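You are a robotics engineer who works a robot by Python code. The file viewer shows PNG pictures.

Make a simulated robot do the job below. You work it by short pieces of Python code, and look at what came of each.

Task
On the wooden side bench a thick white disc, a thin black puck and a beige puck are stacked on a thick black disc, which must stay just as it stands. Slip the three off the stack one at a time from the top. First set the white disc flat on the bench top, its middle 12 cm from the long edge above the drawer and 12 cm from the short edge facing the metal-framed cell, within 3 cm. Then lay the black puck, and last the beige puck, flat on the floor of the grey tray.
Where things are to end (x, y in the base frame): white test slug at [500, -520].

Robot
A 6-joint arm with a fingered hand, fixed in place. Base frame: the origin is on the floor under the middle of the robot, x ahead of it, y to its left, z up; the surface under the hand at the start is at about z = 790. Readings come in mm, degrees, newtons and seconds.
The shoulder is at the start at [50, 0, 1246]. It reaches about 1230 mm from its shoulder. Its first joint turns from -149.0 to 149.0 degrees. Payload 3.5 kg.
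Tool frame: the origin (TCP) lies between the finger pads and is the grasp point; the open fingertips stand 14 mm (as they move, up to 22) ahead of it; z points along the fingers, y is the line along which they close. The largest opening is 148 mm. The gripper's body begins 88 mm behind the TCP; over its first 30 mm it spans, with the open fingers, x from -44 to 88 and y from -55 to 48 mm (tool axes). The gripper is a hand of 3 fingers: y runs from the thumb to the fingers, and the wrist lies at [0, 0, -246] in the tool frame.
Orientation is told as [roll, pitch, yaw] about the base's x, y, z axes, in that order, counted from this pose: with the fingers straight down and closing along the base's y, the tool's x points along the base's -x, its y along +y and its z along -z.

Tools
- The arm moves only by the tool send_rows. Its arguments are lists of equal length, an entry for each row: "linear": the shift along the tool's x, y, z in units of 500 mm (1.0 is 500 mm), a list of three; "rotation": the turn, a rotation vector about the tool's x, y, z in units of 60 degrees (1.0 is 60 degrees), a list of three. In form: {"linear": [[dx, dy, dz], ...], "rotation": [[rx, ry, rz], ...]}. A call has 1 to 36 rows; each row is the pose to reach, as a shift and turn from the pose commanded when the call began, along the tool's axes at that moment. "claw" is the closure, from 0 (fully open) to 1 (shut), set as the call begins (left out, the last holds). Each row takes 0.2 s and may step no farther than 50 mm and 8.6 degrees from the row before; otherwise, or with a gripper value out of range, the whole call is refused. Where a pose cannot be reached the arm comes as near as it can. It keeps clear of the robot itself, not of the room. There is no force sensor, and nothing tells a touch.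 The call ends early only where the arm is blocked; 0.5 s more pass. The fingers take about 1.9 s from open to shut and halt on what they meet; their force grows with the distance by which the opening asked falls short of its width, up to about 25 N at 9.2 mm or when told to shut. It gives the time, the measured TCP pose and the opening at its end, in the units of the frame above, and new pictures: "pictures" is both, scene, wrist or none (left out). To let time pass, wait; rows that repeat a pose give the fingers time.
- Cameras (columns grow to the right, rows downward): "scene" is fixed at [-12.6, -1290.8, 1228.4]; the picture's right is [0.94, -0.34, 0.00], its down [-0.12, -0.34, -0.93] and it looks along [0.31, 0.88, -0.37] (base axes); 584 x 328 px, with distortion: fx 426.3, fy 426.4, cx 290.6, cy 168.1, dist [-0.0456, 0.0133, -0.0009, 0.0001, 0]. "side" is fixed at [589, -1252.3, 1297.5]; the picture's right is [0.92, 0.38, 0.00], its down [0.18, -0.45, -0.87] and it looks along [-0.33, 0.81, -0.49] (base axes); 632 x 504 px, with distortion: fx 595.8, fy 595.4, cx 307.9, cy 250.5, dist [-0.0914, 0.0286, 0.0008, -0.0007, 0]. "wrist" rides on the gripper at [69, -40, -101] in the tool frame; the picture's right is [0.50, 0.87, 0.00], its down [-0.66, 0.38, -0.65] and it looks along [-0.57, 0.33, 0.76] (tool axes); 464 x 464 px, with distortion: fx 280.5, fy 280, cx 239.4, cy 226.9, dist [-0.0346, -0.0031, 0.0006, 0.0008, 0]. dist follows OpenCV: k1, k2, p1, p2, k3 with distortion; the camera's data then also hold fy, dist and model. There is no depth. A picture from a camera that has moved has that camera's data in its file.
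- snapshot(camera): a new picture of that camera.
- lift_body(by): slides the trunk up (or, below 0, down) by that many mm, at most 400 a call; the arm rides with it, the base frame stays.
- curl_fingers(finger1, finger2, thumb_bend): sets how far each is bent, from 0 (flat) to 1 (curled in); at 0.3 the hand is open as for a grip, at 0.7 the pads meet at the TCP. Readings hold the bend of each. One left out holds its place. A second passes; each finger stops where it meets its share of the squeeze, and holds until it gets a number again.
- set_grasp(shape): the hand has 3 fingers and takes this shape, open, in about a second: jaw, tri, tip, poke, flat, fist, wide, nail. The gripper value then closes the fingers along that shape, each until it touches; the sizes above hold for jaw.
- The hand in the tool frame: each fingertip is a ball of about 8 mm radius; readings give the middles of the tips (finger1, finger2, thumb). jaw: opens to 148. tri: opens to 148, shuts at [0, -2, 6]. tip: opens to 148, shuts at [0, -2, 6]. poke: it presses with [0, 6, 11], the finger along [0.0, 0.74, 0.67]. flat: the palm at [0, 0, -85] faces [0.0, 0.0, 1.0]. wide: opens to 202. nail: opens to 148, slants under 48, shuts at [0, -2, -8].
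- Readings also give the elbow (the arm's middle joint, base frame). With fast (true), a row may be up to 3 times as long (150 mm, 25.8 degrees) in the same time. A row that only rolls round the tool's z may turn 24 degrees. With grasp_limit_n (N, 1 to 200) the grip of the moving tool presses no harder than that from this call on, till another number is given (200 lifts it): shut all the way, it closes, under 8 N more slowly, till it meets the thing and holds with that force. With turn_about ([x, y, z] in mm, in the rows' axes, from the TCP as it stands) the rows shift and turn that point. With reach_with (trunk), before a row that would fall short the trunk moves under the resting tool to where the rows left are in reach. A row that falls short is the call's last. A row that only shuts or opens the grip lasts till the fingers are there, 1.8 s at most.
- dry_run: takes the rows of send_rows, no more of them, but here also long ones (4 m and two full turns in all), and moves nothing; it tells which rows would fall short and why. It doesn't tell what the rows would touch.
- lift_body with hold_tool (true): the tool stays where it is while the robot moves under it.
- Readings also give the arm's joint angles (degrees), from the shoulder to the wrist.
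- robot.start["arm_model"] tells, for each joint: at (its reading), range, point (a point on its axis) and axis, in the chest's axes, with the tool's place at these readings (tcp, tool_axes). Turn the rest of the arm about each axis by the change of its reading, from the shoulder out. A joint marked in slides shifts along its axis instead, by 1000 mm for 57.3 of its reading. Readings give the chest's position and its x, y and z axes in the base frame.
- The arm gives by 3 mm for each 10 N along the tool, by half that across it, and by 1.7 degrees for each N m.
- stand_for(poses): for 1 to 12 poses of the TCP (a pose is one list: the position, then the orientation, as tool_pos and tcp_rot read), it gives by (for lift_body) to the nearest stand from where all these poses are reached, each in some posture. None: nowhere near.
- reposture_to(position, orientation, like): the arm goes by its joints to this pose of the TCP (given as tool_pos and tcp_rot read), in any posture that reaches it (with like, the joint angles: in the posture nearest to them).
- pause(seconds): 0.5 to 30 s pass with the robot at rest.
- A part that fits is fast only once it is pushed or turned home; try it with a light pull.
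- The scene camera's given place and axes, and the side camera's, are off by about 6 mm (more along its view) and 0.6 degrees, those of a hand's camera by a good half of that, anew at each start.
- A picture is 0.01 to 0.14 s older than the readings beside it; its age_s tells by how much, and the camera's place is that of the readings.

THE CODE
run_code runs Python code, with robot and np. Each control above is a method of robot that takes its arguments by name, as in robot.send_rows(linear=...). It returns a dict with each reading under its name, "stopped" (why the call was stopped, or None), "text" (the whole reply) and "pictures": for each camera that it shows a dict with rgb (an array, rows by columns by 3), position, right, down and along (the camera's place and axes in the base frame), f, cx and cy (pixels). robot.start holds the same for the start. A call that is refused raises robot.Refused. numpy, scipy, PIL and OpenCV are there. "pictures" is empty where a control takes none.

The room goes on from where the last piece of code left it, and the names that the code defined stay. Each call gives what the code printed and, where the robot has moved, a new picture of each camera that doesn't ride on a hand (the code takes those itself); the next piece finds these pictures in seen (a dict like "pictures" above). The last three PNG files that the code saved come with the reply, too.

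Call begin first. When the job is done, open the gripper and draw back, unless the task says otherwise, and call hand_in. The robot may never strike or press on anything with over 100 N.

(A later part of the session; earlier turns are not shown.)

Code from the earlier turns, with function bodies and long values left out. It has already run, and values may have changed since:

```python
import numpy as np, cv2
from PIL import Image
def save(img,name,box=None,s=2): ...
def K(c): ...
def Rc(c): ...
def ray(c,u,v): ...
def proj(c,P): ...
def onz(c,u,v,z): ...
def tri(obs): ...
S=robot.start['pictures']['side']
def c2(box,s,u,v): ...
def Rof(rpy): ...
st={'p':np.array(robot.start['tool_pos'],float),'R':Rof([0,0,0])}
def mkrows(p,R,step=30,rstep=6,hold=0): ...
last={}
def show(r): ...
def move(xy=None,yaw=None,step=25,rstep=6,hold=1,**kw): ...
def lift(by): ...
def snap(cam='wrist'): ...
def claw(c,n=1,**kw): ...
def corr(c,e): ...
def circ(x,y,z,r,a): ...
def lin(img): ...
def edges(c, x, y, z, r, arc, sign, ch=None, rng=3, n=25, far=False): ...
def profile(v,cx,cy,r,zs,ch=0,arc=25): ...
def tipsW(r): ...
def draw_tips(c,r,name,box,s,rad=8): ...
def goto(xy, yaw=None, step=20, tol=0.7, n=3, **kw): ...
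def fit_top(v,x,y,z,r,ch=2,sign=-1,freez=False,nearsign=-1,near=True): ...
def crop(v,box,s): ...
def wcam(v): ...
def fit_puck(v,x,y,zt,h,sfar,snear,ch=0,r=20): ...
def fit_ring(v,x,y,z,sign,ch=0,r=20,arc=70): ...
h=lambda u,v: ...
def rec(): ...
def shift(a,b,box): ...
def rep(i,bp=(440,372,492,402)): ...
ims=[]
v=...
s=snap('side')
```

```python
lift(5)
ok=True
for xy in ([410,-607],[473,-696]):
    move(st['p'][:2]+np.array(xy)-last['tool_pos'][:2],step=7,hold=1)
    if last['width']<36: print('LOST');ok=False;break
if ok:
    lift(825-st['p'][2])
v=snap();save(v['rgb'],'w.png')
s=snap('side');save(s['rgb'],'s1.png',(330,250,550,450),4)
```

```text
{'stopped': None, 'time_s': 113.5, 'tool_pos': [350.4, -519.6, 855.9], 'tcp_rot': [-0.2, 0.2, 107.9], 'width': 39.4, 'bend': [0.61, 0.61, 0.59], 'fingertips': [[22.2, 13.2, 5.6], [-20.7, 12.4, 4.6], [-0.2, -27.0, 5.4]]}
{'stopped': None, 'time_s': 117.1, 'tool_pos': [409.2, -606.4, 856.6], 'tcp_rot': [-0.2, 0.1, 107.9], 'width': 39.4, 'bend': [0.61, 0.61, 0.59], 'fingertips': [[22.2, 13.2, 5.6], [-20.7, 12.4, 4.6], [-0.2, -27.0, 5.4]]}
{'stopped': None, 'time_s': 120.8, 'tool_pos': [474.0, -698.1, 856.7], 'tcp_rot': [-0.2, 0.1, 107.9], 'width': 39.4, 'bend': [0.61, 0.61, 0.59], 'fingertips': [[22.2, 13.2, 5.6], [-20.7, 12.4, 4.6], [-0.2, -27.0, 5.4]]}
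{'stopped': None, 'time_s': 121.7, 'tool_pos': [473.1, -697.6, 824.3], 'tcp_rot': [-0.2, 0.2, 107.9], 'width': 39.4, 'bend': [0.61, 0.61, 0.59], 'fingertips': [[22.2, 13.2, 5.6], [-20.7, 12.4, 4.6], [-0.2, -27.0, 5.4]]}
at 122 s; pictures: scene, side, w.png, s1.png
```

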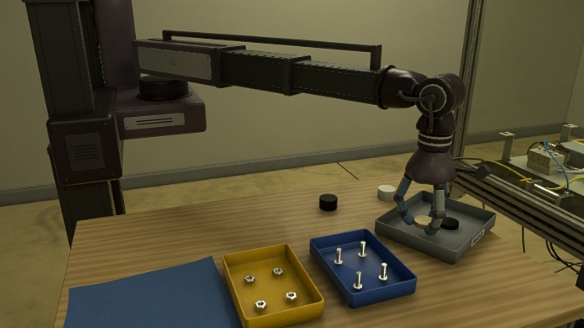

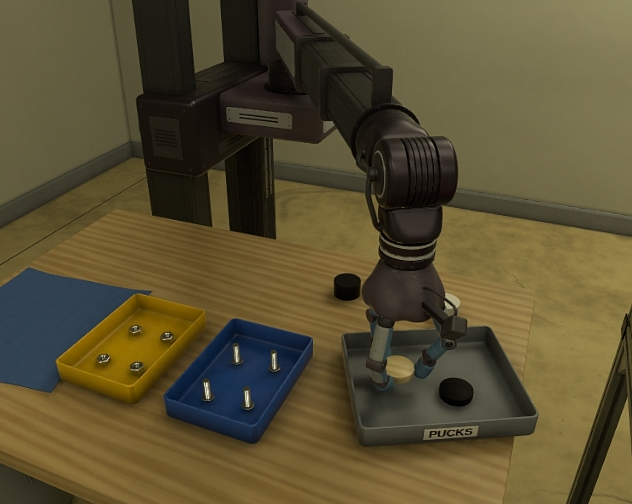

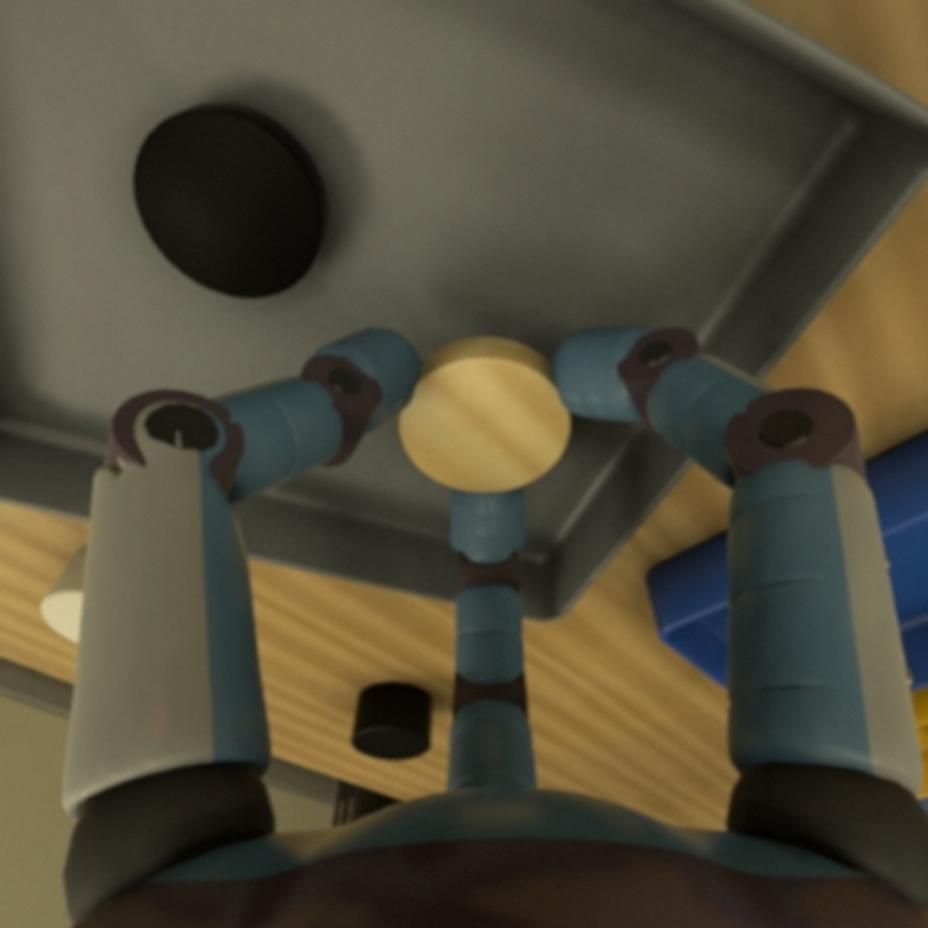

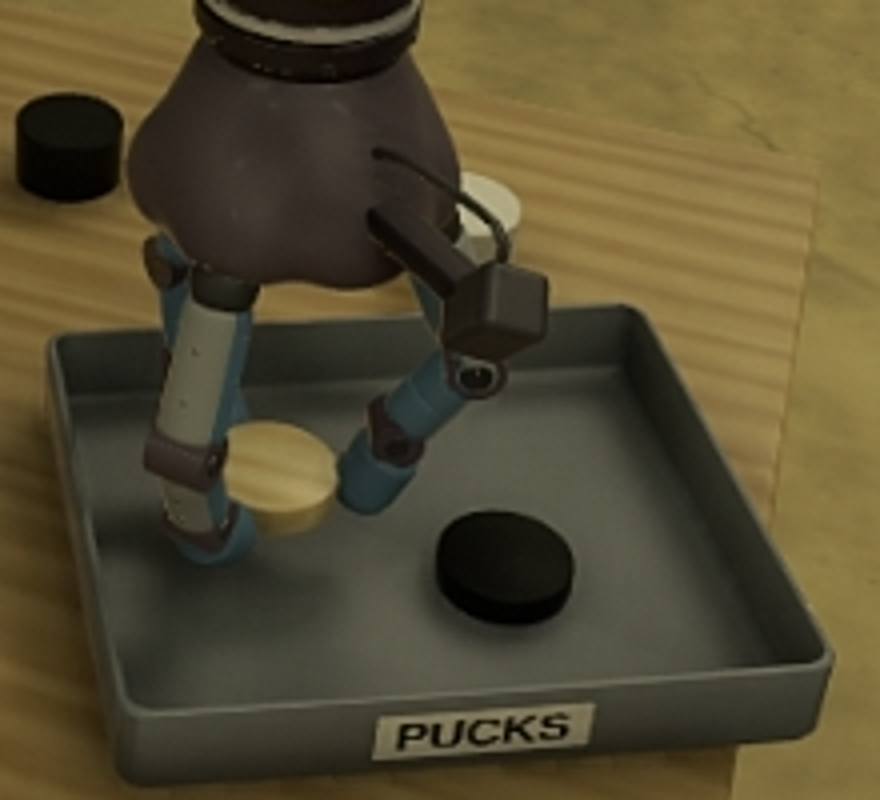

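```python
lift(811-st['p'][2]);lift(807.6-st['p'][2])
v0=snap()
claw(0.73,n=2);claw(0.70,n=2);claw(0.65,n=2)
v=snap();Image.fromarray(np.hstack([crop(v0,(150,110,350,310),4),crop(v,(150,110,350,310),4)])).save('w0.png')
lift(60)
v=snap();save(v['rgb'],'w.png')
```

```text
{'stopped': None, 'time_s': 122.5, 'tool_pos': [473.3, -697.3, 812.4], 'tcp_rot': [-0.2, 0.2, 107.9], 'width': 39.4, 'bend': [0.61, 0.61, 0.59], 'fingertips': [[22.2, 13.2, 5.6], [-20.7, 12.4, 4.6], [-0.2, -27.0, 5.4]]}
{'stopped': None, 'time_s': 123.2, 'tool_pos': [472.7, -697.5, 808.9], 'tcp_rot': [-0.2, 0.2, 107.9], 'width': 39.4, 'bend': [0.61, 0.61, 0.59], 'fingertips': [[22.2, 13.2, 5.6], [-20.7, 12.4, 4.6], [-0.2, -27.0, 5.4]]}
{'stopped': None, 'time_s': 124.3, 'tool_pos': [472.7, -697.5, 808.9], 'tcp_rot': [-0.2, 0.2, 107.9], 'width': 41.3, 'bend': [0.6, 0.6, 0.59], 'fingertips': [[23.5, 14.2, 4.8], [-22.5, 12.8, 4.9], [-0.2, -27.7, 4.5]]}
{'stopped': None, 'time_s': 124.8, 'tool_pos': [472.7, -697.5, 808.9], 'tcp_rot': [-0.2, 0.2, 107.9], 'width': 45.4, 'bend': [0.6, 0.6, 0.57], 'fingertips': [[24.1, 12.9, 5.6], [-22.5, 12.8, 4.9], [0.0, -28.7, 4.8]]}
{'stopped': None, 'time_s': 125.6, 'tool_pos': [472.7, -697.5, 808.9], 'tcp_rot': [-0.2, 0.2, 107.9], 'width': 52.2, 'bend': [0.57, 0.56, 0.56], 'fingertips': [[28.9, 16.5, 5.2], [-29.3, 16.9, 4.9], [-0.3, -34.3, 5.3]]}
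{'stopped': None, 'time_s': 126.8, 'tool_pos': [473.7, -697.6, 869.6], 'tcp_rot': [-0.1, 0.2, 107.9], 'width': 52.2, 'bend': [0.57, 0.56, 0.56], 'fingertips': [[28.9, 16.5, 5.2], [-29.3, 16.9, 4.9], [-0.3, -34.3, 5.3]]}
at 127 s; pictures: scene, side, w0.png, w.png
```

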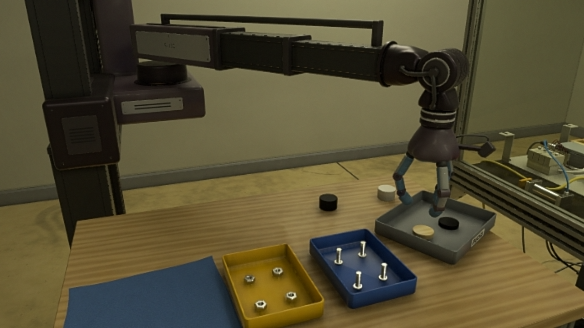

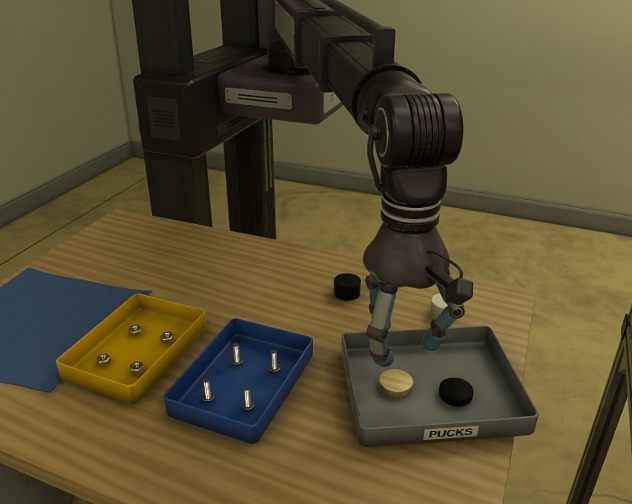

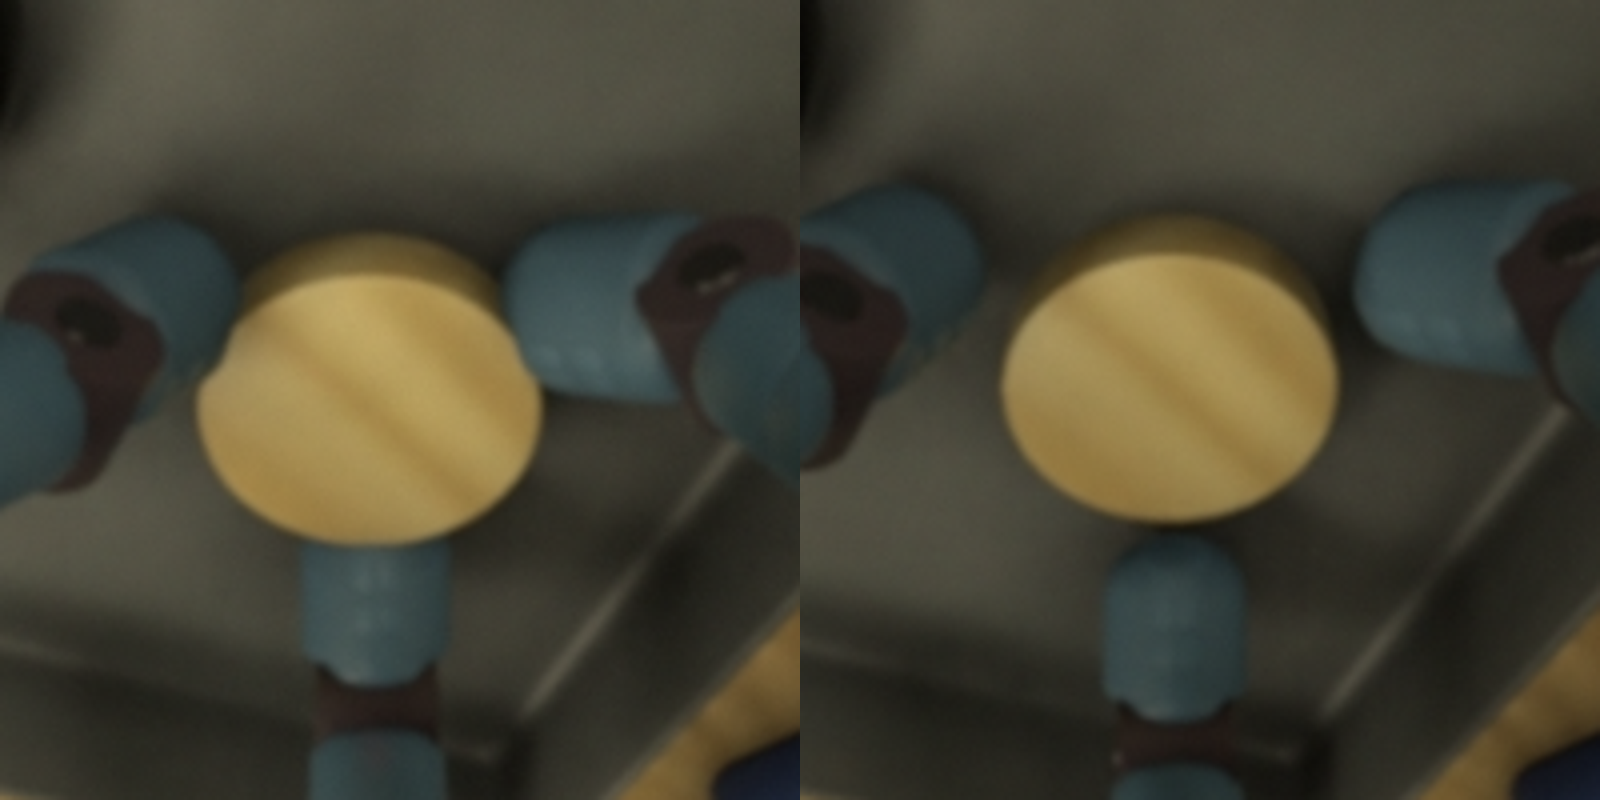

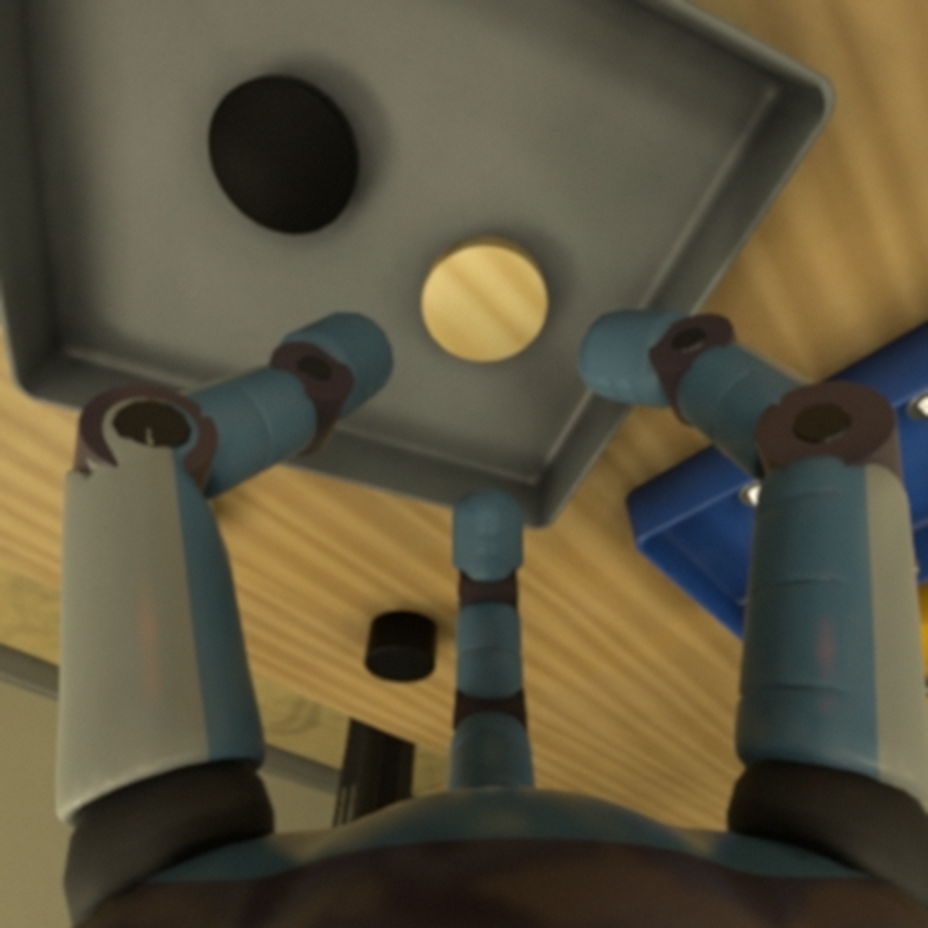

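```python
lift(130);claw(0.0)
move(st['p'][:2]+np.array([450,-500])-last['tool_pos'][:2],step=25,hold=2)
robot.pause(seconds=2)
s=snap('side');c=snap('scene');v=snap()
for nm,box in dict(base=(328,288,368,305),grey=(350,418,545,450),blue=(160,315,318,445),yellow=(55,290,210,405)).items(): print(nm,shift(S,s,box))
print('white',fit_top(v,500,-521,811.1,20.3))
save(s['rgb'],'s1.png',(310,240,550,460),4);save(v['rgb'],'w.png')
```

```text
{'stopped': None, 'time_s': 128.8, 'tool_pos': [472.7, -697.7, 998.6], 'tcp_rot': [-0.2, 0.2, 107.9], 'width': 52.2, 'bend': [0.57, 0.56, 0.56], 'fingertips': [[28.9, 16.5, 5.2], [-29.3, 16.9, 4.9], [-0.3, -34.3, 5.3]]}
{'stopped': None, 'time_s': 130.3, 'tool_pos': [472.6, -697.7, 998.4], 'tcp_rot': [-0.2, 0.2, 107.9], 'width': 146.7, 'bend': [0.3, 0.3, 0.3], 'fingertips': [[70.5, 41.4, 5.1], [-71.2, 41.4, 4.6], [0.5, -82.2, 5.9]]}
{'stopped': None, 'time_s': 132.4, 'tool_pos': [451.4, -498.5, 999.3], 'tcp_rot': [-0.1, 0.3, 107.9], 'width': 146.9, 'bend': [0.3, 0.3, 0.3], 'fingertips': [[70.5, 41.4, 5.1], [-71.2, 41.4, 4.6], [0.5, -82.2, 5.9]]}
base [0.03 0.04]
grey [ 0.01 -0.  ]
blue [0.02 0.01]
yellow [-0.06  0.04]
white (array([ 499.92, -519.2 ,  811.1 ,   20.38]), np.float64(0.16136905679400393))
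at 134 s; pictures: scene, side, s1.png, w.png
```

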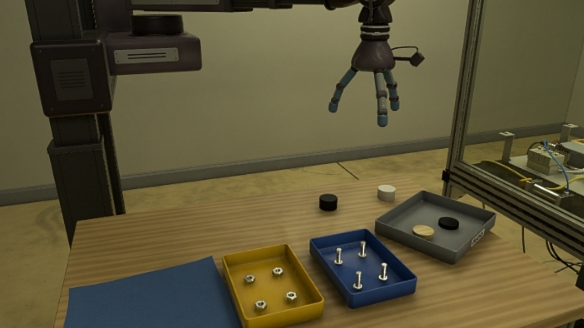

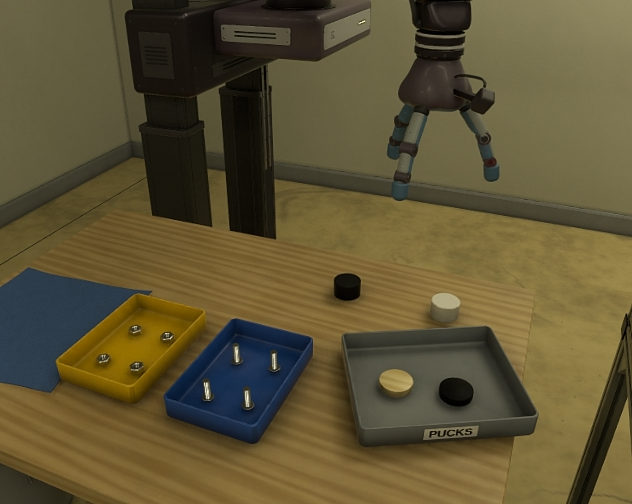

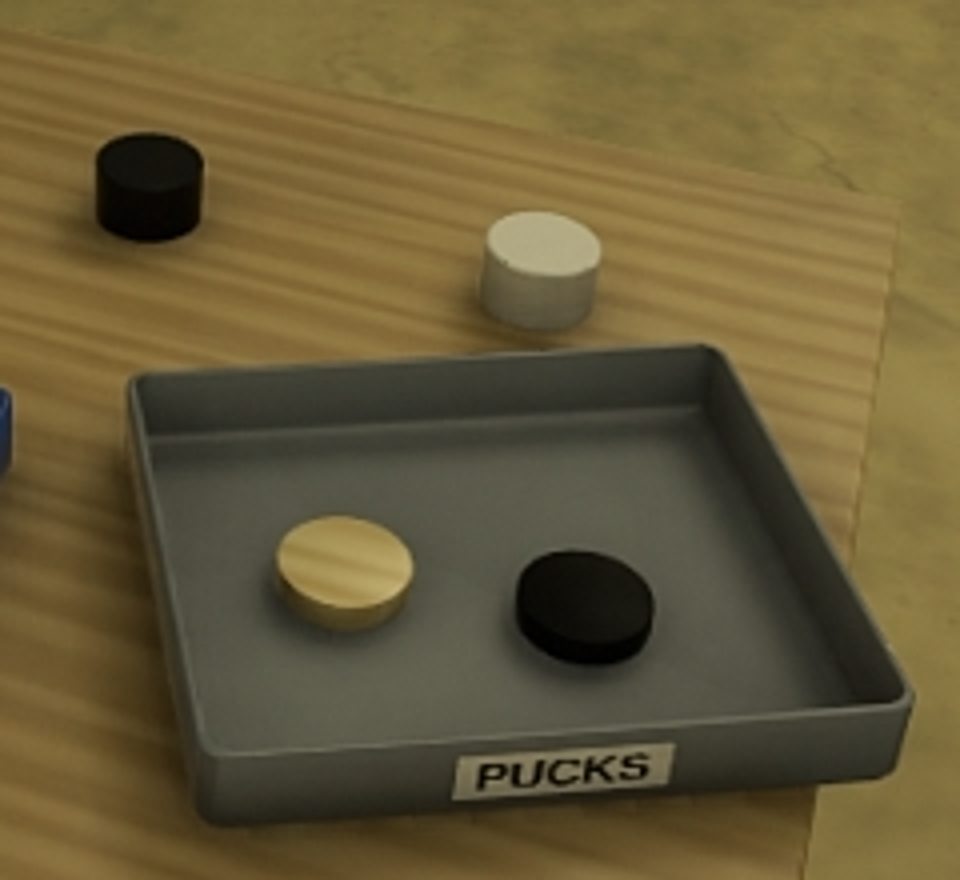

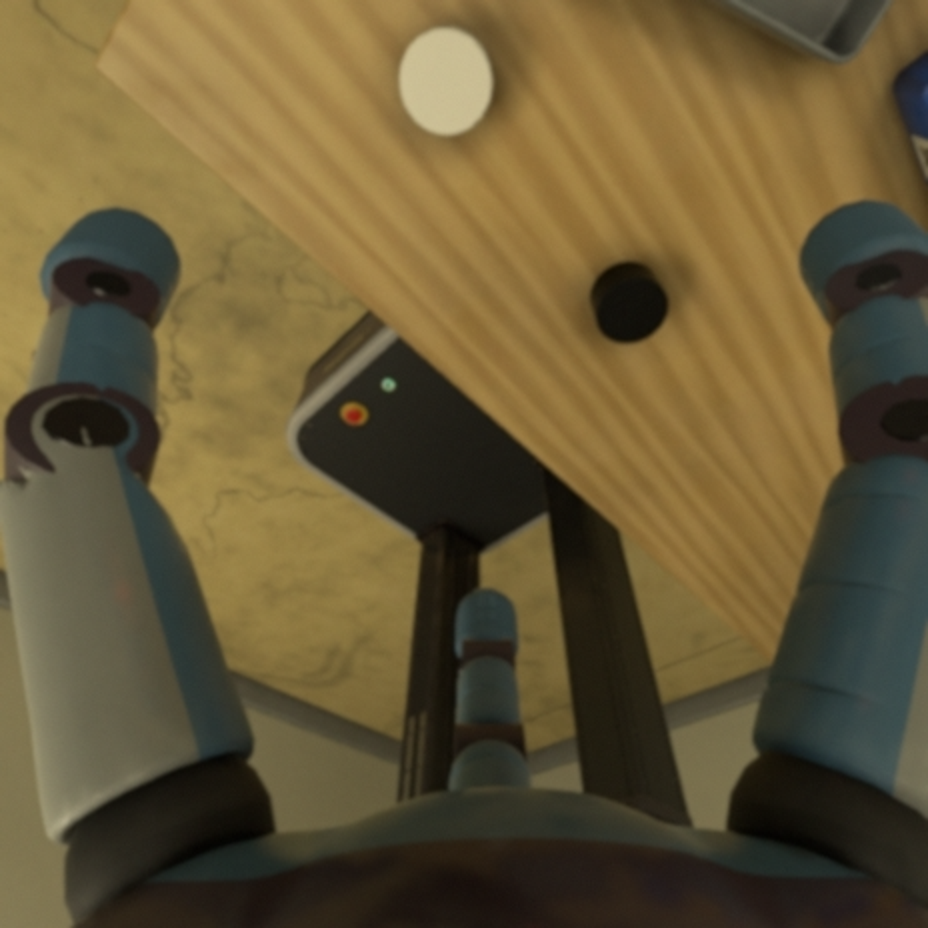

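Request:
hand_in()

```text
Handed in.
```

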